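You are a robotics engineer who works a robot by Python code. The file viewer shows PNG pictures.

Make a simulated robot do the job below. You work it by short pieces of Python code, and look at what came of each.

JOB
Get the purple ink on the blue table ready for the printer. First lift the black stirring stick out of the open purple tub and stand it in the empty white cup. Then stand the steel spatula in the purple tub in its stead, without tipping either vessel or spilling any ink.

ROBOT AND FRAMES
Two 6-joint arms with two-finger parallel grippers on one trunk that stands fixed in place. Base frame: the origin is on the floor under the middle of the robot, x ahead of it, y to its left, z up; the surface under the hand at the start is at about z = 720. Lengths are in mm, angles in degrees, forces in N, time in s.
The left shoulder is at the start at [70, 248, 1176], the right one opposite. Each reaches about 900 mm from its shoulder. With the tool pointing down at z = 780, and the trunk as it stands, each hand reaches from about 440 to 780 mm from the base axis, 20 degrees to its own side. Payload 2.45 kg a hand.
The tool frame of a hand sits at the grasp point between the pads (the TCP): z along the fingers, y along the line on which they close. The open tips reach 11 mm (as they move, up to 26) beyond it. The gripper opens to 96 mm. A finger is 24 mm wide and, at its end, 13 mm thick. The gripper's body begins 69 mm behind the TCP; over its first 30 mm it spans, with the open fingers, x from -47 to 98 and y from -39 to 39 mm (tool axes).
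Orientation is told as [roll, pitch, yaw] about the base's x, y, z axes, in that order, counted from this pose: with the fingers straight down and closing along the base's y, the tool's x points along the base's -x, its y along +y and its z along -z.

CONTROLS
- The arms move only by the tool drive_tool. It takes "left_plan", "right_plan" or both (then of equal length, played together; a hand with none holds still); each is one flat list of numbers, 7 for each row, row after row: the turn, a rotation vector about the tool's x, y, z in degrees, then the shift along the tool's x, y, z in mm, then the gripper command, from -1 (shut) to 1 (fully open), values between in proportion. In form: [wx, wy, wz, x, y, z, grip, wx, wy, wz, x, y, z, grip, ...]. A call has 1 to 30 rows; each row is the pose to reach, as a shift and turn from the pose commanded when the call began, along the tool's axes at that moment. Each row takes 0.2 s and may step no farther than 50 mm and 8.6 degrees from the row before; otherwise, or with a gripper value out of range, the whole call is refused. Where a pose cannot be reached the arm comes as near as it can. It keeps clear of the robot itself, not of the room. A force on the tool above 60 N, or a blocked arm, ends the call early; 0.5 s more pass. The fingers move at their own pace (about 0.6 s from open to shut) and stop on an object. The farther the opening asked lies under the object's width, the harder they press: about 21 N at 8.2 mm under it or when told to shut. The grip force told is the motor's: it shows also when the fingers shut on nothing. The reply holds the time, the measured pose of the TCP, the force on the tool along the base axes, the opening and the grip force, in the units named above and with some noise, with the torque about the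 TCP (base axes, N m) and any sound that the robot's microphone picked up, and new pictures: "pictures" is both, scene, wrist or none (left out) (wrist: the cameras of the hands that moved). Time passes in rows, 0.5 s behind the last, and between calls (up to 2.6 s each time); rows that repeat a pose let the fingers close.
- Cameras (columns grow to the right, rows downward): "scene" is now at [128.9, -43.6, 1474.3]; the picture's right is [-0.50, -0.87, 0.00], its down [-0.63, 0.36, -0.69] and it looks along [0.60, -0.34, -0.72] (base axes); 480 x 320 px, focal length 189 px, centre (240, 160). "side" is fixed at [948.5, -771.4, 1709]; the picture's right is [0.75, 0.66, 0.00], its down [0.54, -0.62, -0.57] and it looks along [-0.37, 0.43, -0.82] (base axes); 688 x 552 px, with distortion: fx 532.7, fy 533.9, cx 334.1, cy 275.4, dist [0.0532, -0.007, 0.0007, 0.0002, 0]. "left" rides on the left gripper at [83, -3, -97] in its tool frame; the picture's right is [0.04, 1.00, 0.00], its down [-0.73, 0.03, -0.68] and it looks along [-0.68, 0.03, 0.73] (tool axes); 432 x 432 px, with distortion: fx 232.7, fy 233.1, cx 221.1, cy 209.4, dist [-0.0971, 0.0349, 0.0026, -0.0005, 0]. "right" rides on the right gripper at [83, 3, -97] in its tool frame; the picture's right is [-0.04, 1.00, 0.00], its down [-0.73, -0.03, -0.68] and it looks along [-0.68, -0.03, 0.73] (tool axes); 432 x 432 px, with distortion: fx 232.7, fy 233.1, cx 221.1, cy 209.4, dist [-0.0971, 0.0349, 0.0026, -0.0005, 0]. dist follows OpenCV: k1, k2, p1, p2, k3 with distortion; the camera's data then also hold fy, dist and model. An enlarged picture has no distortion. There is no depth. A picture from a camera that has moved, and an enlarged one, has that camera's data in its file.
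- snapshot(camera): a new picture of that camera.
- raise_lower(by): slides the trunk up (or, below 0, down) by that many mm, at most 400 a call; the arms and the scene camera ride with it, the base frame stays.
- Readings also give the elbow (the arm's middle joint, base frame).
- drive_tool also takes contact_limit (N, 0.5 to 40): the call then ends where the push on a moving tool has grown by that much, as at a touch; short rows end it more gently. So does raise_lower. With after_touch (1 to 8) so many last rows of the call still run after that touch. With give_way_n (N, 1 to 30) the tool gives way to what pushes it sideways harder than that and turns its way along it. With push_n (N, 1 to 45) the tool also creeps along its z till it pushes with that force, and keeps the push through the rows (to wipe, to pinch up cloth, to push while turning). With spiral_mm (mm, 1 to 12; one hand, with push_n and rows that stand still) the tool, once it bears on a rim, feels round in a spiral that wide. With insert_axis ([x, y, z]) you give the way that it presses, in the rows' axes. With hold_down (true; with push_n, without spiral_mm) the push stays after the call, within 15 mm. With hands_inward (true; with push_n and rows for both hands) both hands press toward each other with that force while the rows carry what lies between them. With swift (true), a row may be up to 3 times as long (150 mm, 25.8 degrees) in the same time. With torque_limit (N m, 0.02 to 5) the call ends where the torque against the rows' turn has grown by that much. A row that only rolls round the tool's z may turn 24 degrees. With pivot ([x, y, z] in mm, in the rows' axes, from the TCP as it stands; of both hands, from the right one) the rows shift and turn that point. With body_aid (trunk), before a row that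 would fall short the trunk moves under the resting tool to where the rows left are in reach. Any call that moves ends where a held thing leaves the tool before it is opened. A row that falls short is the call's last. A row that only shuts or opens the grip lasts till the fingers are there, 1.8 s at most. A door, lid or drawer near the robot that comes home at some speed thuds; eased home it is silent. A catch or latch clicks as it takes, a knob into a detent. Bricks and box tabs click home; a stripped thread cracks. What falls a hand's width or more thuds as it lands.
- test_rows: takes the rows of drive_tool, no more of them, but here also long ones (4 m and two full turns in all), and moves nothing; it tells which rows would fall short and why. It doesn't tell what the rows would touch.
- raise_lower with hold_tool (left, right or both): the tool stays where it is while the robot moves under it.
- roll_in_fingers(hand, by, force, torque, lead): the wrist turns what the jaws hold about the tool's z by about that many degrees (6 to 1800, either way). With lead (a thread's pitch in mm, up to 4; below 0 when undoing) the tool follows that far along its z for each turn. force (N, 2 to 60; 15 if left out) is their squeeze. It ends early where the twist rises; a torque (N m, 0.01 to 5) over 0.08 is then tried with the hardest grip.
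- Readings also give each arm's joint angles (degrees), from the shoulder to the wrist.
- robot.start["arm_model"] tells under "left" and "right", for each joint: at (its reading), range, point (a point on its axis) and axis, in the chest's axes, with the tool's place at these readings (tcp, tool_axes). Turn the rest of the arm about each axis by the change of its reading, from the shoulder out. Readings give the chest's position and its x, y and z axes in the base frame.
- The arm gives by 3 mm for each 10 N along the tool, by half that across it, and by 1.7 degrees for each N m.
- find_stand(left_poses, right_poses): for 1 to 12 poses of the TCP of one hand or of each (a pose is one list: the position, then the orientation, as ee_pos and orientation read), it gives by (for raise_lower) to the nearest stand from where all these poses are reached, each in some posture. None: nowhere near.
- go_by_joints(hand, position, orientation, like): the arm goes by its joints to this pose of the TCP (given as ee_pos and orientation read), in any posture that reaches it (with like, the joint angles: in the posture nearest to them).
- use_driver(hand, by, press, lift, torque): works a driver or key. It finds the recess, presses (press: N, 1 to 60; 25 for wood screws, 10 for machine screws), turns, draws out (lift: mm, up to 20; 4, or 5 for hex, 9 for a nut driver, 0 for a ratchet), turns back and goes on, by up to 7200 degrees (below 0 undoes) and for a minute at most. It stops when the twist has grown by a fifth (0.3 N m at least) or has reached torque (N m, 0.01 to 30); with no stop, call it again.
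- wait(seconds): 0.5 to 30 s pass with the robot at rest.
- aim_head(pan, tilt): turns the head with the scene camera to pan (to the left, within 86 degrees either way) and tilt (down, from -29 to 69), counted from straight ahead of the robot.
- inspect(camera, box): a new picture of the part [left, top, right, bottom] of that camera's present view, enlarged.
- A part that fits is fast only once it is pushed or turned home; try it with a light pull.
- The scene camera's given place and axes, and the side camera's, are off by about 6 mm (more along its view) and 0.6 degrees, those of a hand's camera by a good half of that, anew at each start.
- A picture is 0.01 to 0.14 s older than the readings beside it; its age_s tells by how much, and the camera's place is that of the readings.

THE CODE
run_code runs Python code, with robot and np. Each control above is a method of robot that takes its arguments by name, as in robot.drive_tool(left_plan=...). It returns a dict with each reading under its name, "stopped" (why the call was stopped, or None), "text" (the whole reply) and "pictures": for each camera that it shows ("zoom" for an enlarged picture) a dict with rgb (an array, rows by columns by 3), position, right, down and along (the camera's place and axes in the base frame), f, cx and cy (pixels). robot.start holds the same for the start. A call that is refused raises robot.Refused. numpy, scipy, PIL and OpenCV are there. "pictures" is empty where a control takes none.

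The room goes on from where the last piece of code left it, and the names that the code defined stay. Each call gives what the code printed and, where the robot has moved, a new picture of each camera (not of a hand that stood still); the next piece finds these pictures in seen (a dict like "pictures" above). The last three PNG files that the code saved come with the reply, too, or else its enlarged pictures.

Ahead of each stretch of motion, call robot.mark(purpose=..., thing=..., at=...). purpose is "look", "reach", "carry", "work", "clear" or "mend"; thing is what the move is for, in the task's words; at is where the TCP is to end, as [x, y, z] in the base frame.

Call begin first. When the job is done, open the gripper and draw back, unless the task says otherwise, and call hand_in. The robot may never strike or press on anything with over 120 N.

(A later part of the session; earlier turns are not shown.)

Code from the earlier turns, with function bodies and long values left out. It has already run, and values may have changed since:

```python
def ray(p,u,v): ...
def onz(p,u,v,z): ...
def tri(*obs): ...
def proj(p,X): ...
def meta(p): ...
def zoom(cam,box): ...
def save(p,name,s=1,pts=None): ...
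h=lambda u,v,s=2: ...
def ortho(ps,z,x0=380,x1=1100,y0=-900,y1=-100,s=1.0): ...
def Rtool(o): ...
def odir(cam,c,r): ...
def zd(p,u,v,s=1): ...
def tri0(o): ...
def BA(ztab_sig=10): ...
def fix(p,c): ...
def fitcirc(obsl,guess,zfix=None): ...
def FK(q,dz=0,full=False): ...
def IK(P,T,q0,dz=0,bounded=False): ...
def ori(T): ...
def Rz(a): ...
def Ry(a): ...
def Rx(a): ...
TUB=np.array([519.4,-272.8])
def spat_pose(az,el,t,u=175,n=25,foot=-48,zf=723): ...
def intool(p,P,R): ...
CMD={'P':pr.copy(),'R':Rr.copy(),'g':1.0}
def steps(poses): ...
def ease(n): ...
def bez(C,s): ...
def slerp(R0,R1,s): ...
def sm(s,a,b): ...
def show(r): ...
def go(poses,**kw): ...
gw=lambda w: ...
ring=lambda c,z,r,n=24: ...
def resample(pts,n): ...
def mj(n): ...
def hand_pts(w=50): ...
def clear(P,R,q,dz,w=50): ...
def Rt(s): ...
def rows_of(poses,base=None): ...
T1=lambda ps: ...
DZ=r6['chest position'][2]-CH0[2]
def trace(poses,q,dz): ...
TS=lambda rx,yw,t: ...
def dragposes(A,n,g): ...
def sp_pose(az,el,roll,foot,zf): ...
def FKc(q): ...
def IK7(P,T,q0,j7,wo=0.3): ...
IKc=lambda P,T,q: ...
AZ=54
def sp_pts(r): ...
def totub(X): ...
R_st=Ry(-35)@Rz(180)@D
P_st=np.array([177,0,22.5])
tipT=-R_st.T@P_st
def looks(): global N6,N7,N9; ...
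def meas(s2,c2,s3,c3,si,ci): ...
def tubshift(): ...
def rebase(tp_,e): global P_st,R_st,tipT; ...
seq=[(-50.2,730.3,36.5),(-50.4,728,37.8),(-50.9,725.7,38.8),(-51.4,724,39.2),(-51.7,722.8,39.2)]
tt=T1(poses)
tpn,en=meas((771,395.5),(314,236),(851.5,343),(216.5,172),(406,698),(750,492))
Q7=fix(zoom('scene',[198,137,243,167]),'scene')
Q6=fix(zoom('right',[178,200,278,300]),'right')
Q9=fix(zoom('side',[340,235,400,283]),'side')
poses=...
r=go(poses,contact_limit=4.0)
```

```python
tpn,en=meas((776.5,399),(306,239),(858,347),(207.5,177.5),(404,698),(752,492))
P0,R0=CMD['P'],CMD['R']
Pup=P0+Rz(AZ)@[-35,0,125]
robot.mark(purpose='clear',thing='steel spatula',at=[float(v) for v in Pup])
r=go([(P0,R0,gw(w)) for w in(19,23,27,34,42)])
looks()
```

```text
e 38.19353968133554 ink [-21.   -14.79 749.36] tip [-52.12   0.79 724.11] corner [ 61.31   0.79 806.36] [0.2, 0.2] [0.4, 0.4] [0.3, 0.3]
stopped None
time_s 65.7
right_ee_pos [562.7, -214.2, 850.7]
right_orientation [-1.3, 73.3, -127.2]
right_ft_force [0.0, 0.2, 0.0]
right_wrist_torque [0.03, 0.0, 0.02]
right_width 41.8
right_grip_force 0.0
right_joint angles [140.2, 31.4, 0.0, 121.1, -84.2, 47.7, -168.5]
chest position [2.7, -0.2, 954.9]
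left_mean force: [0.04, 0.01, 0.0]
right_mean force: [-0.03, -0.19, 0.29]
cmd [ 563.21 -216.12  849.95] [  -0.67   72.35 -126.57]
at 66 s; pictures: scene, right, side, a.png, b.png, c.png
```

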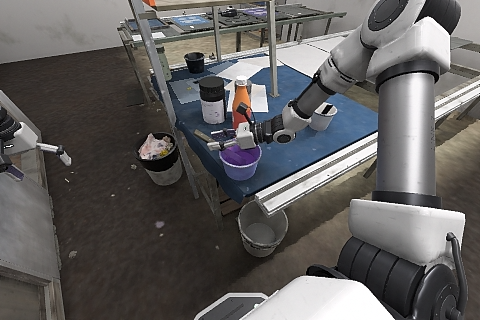

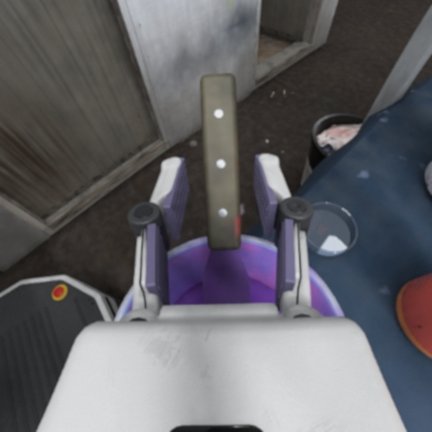

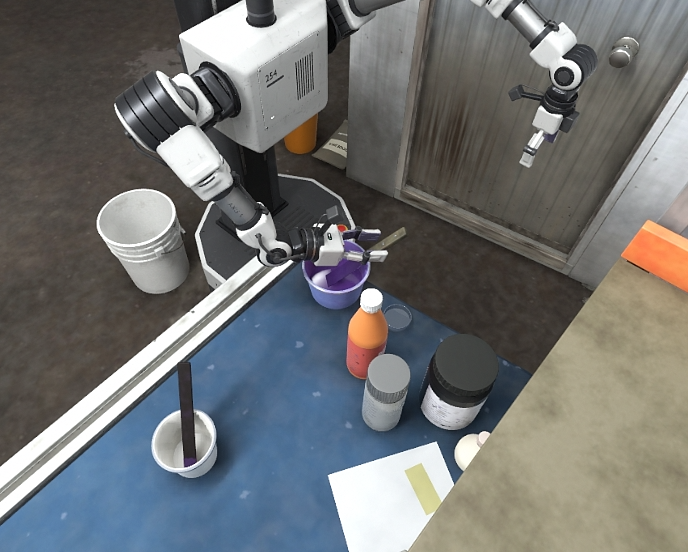

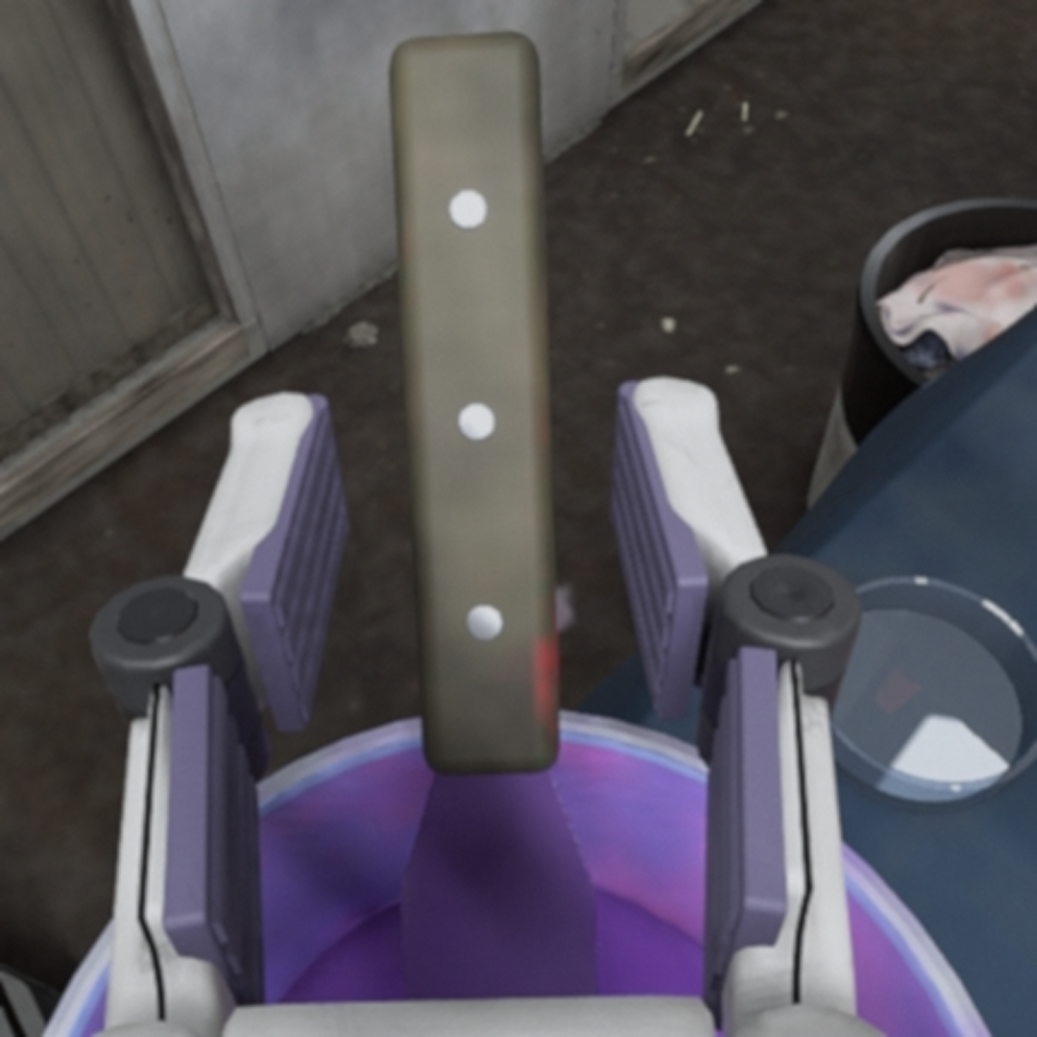

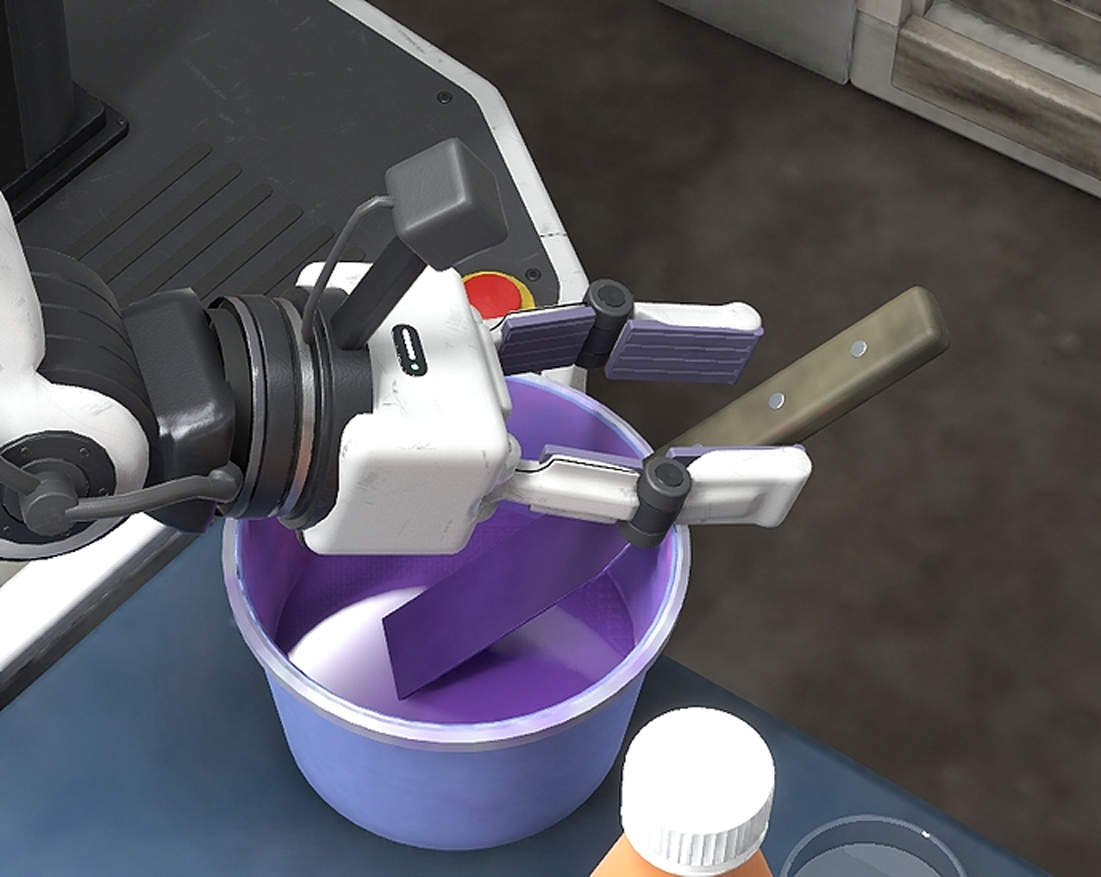

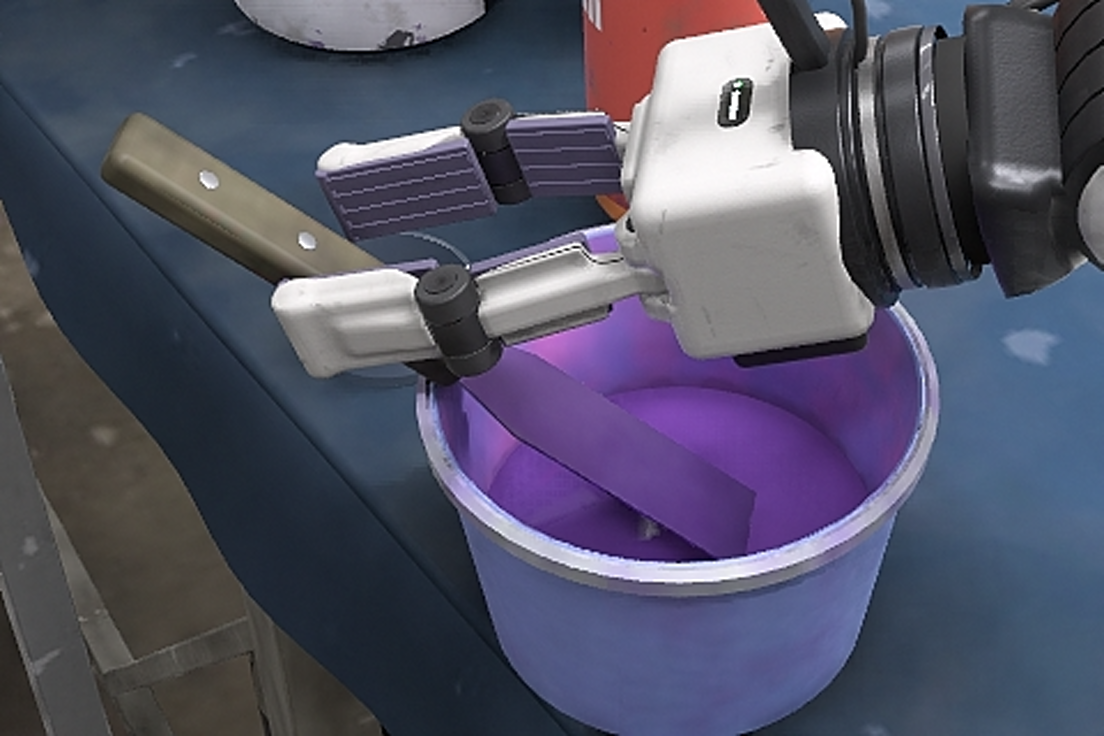

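```python
P0,R0=CMD['P'],CMD['R']
Pup=P0+Rz(AZ)@[-45,0,160]
poses=[(bez([P0,P0+Rz(AZ)@[-5,0,80],Pup],s),R0,gw(42+54*sm(s,.2,.9))) for s in ease(9)]
trace(poses,r['right_joint angles'],DZ);tt=T1(poses);print(tt)
if tt.startswith('every'):
    robot.mark(purpose='clear',thing='steel spatula',at=[float(v) for v in Pup])
    r=go(poses)
F1=fix(zoom('side',[270,185,430,313]),'side')
w=robot.wait(seconds=2);show(w)
N9=fix(zoom('side',[270,185,430,313]),'side');save(N9,'a.png',1.6)
F2=fix(zoom('side',[120,210,520,530]),'side');save(F2,'b.png',1.6)
F3=fix(zoom('scene',[180,80,348,192]),'scene');save(F3,'c.png',2.3)
```

```text
[ 563.  -216.4  854.8] [ 142.   32.  121.  -85.   46. -167.] 0.0 ('tub', 28)
[ 562.2 -217.5  868.7] [ 144.   32.  121.  -87.   44. -165.] 0.0 ('tub', 42)
[ 560.5 -219.9  889.9] [ 148.   33.  122.  -89.   42. -161.] 0.0 ('tub', 63)
[ 557.3 -224.3  916.1] [ 152.   35.  122.  -94.   39. -155.] 0.0 ('tub', 89)
[ 552.7 -230.6  943.8] [ 157.   36.  122.  -99.   37. -148.] 0.0 ('orange', 103)
[ 547.2 -238.1  969.9] [ 162.   38.  121. -106.   34. -139.] 0.0 ('ocap', 105)
[ 542.  -245.3  991.2] [ 165.   40.  121. -113.   33. -132.] 0.0 ('ocap', 103)
[ 538.2 -250.6 1005.1] [ 168.   41.  120. -118.   32. -126.] 0.0 ('ocap', 107)
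[ 536.8 -252.5 1009.9] [ 169.   41.  120. -120.   32. -124.] 0.0 ('ocap', 109)
every row is in reach
stopped None
time_s 68.6
right_ee_pos [536.2, -250.6, 1010.4]
right_orientation [-0.8, 73.2, -126.6]
right_ft_force [-0.2, 0.3, -0.2]
right_wrist_torque [0.01, 0.02, 0.01]
right_width 96.0
right_grip_force 0.0
right_joint angles [168.3, 41.4, 0.0, 120.3, -117.4, 32.2, -126.4]
chest position [2.3, -0.3, 954.9]
cmd [ 536.76 -252.52 1009.95] [  -0.67   72.35 -126.57]
stopped None
time_s 70.6
right_ee_pos [536.2, -250.7, 1010.4]
right_orientation [-1.0, 73.4, -126.7]
right_ft_force [0.8, -1.4, -0.4]
right_wrist_torque [-0.02, 0.03, -0.02]
right_width 96.0
right_grip_force 0.1
right_joint angles [168.3, 41.4, 0.0, 120.3, -117.4, 32.2, -126.4]
chest position [2.3, -0.4, 954.9]
left_mean force: [0.08, 0.09, -0.03]
right_mean force: [-0.09, -0.01, 0.26]
at 71 s; pictures: scene, right, side, a.png, b.png, c.png
```

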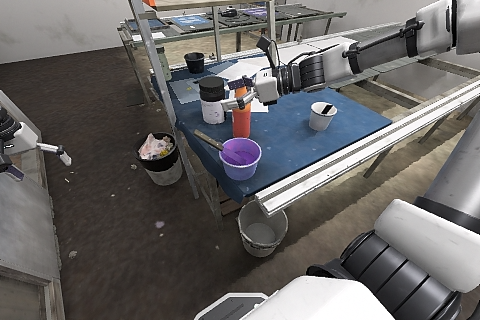

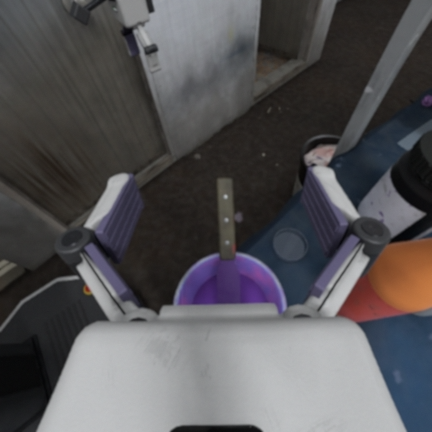

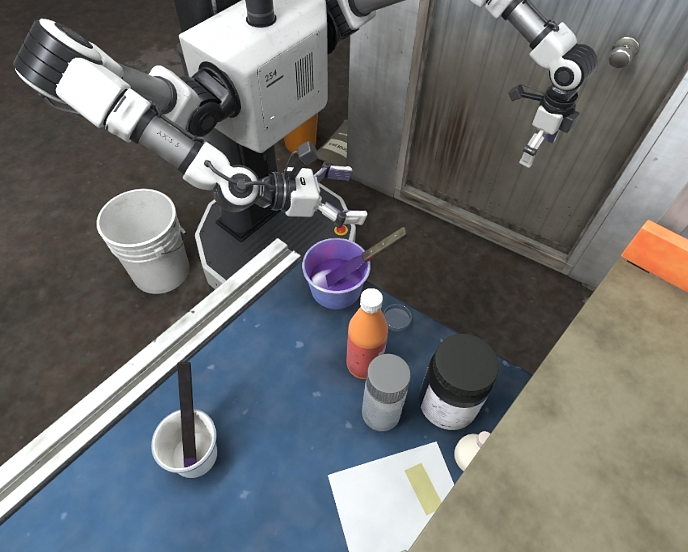

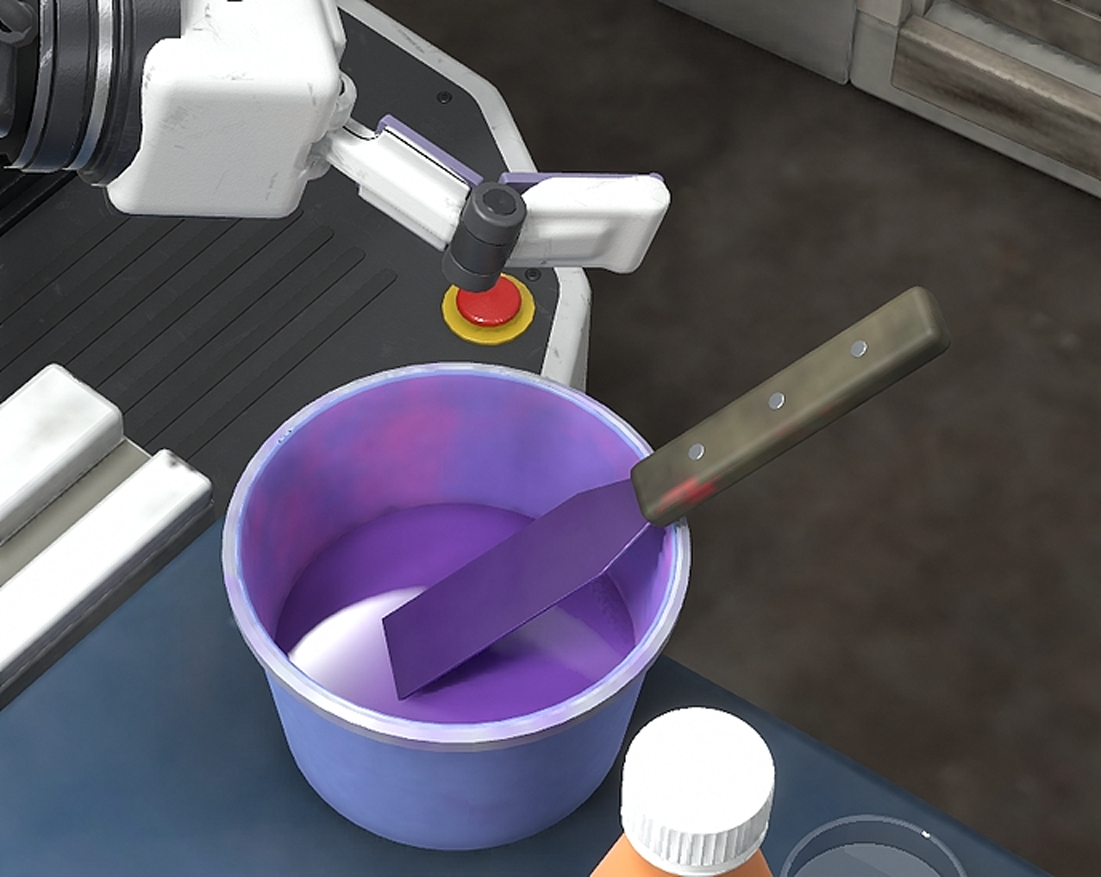

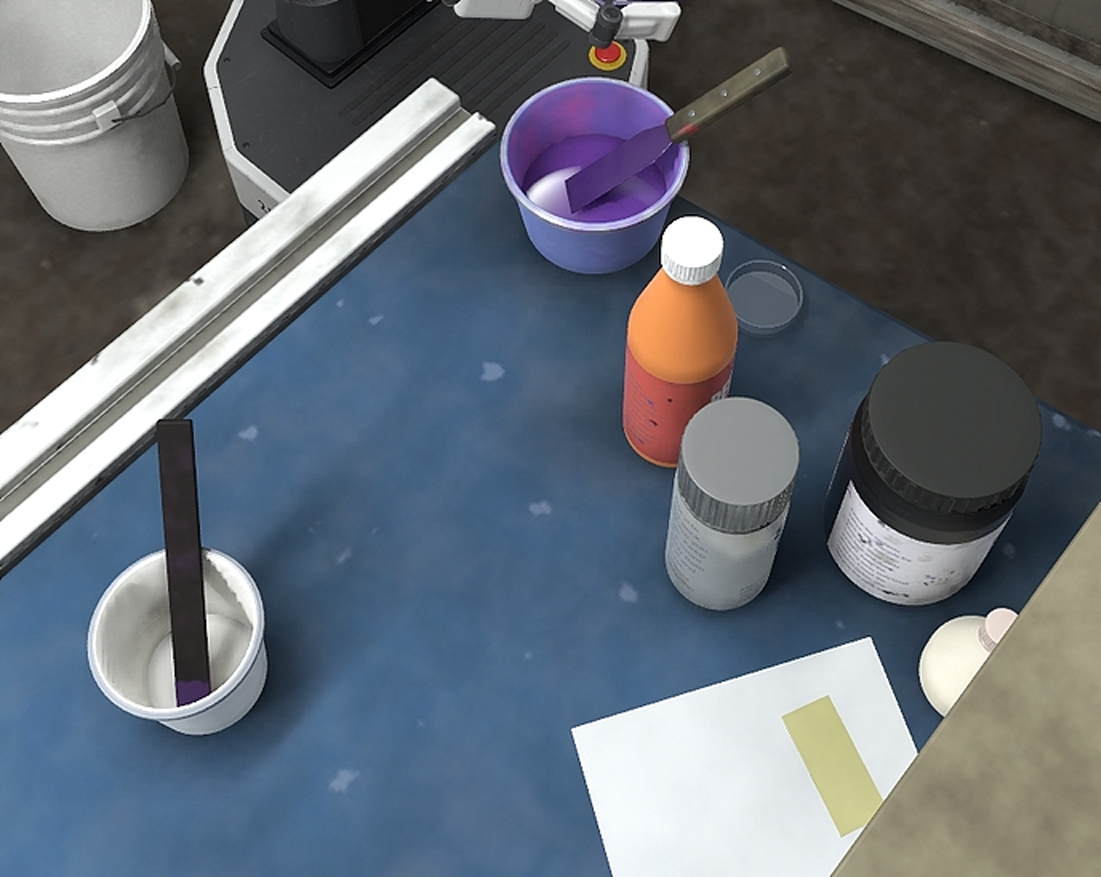

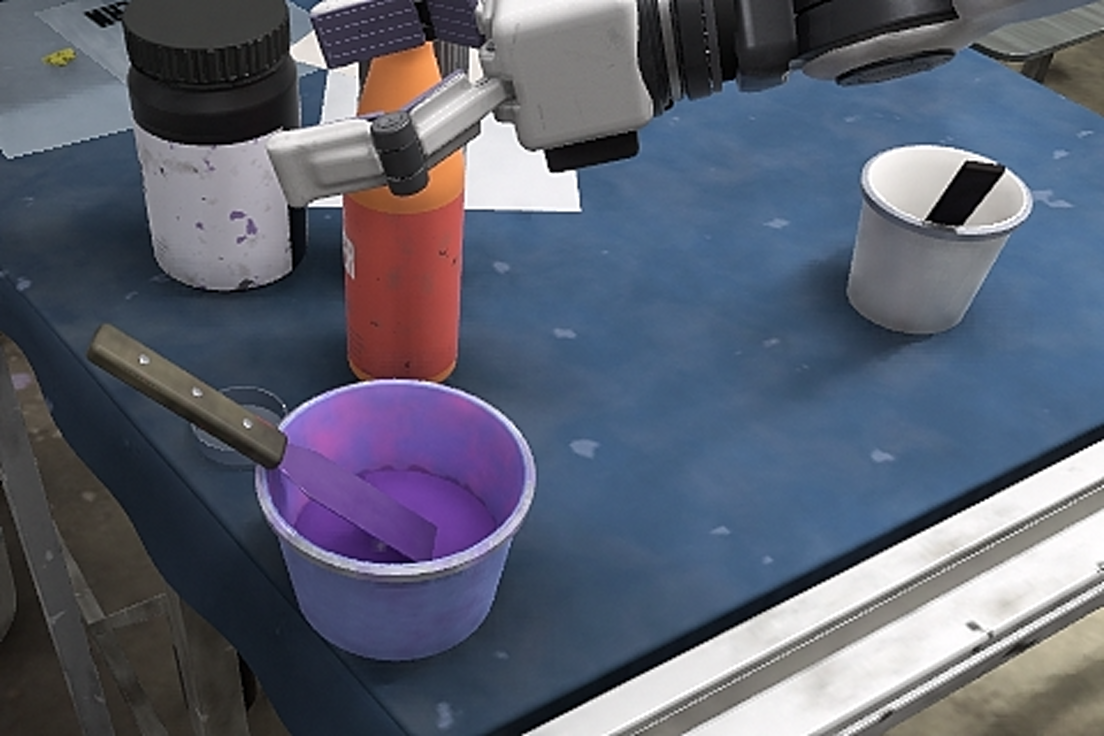

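Request:
hand_in()

```text
Handed in.
```

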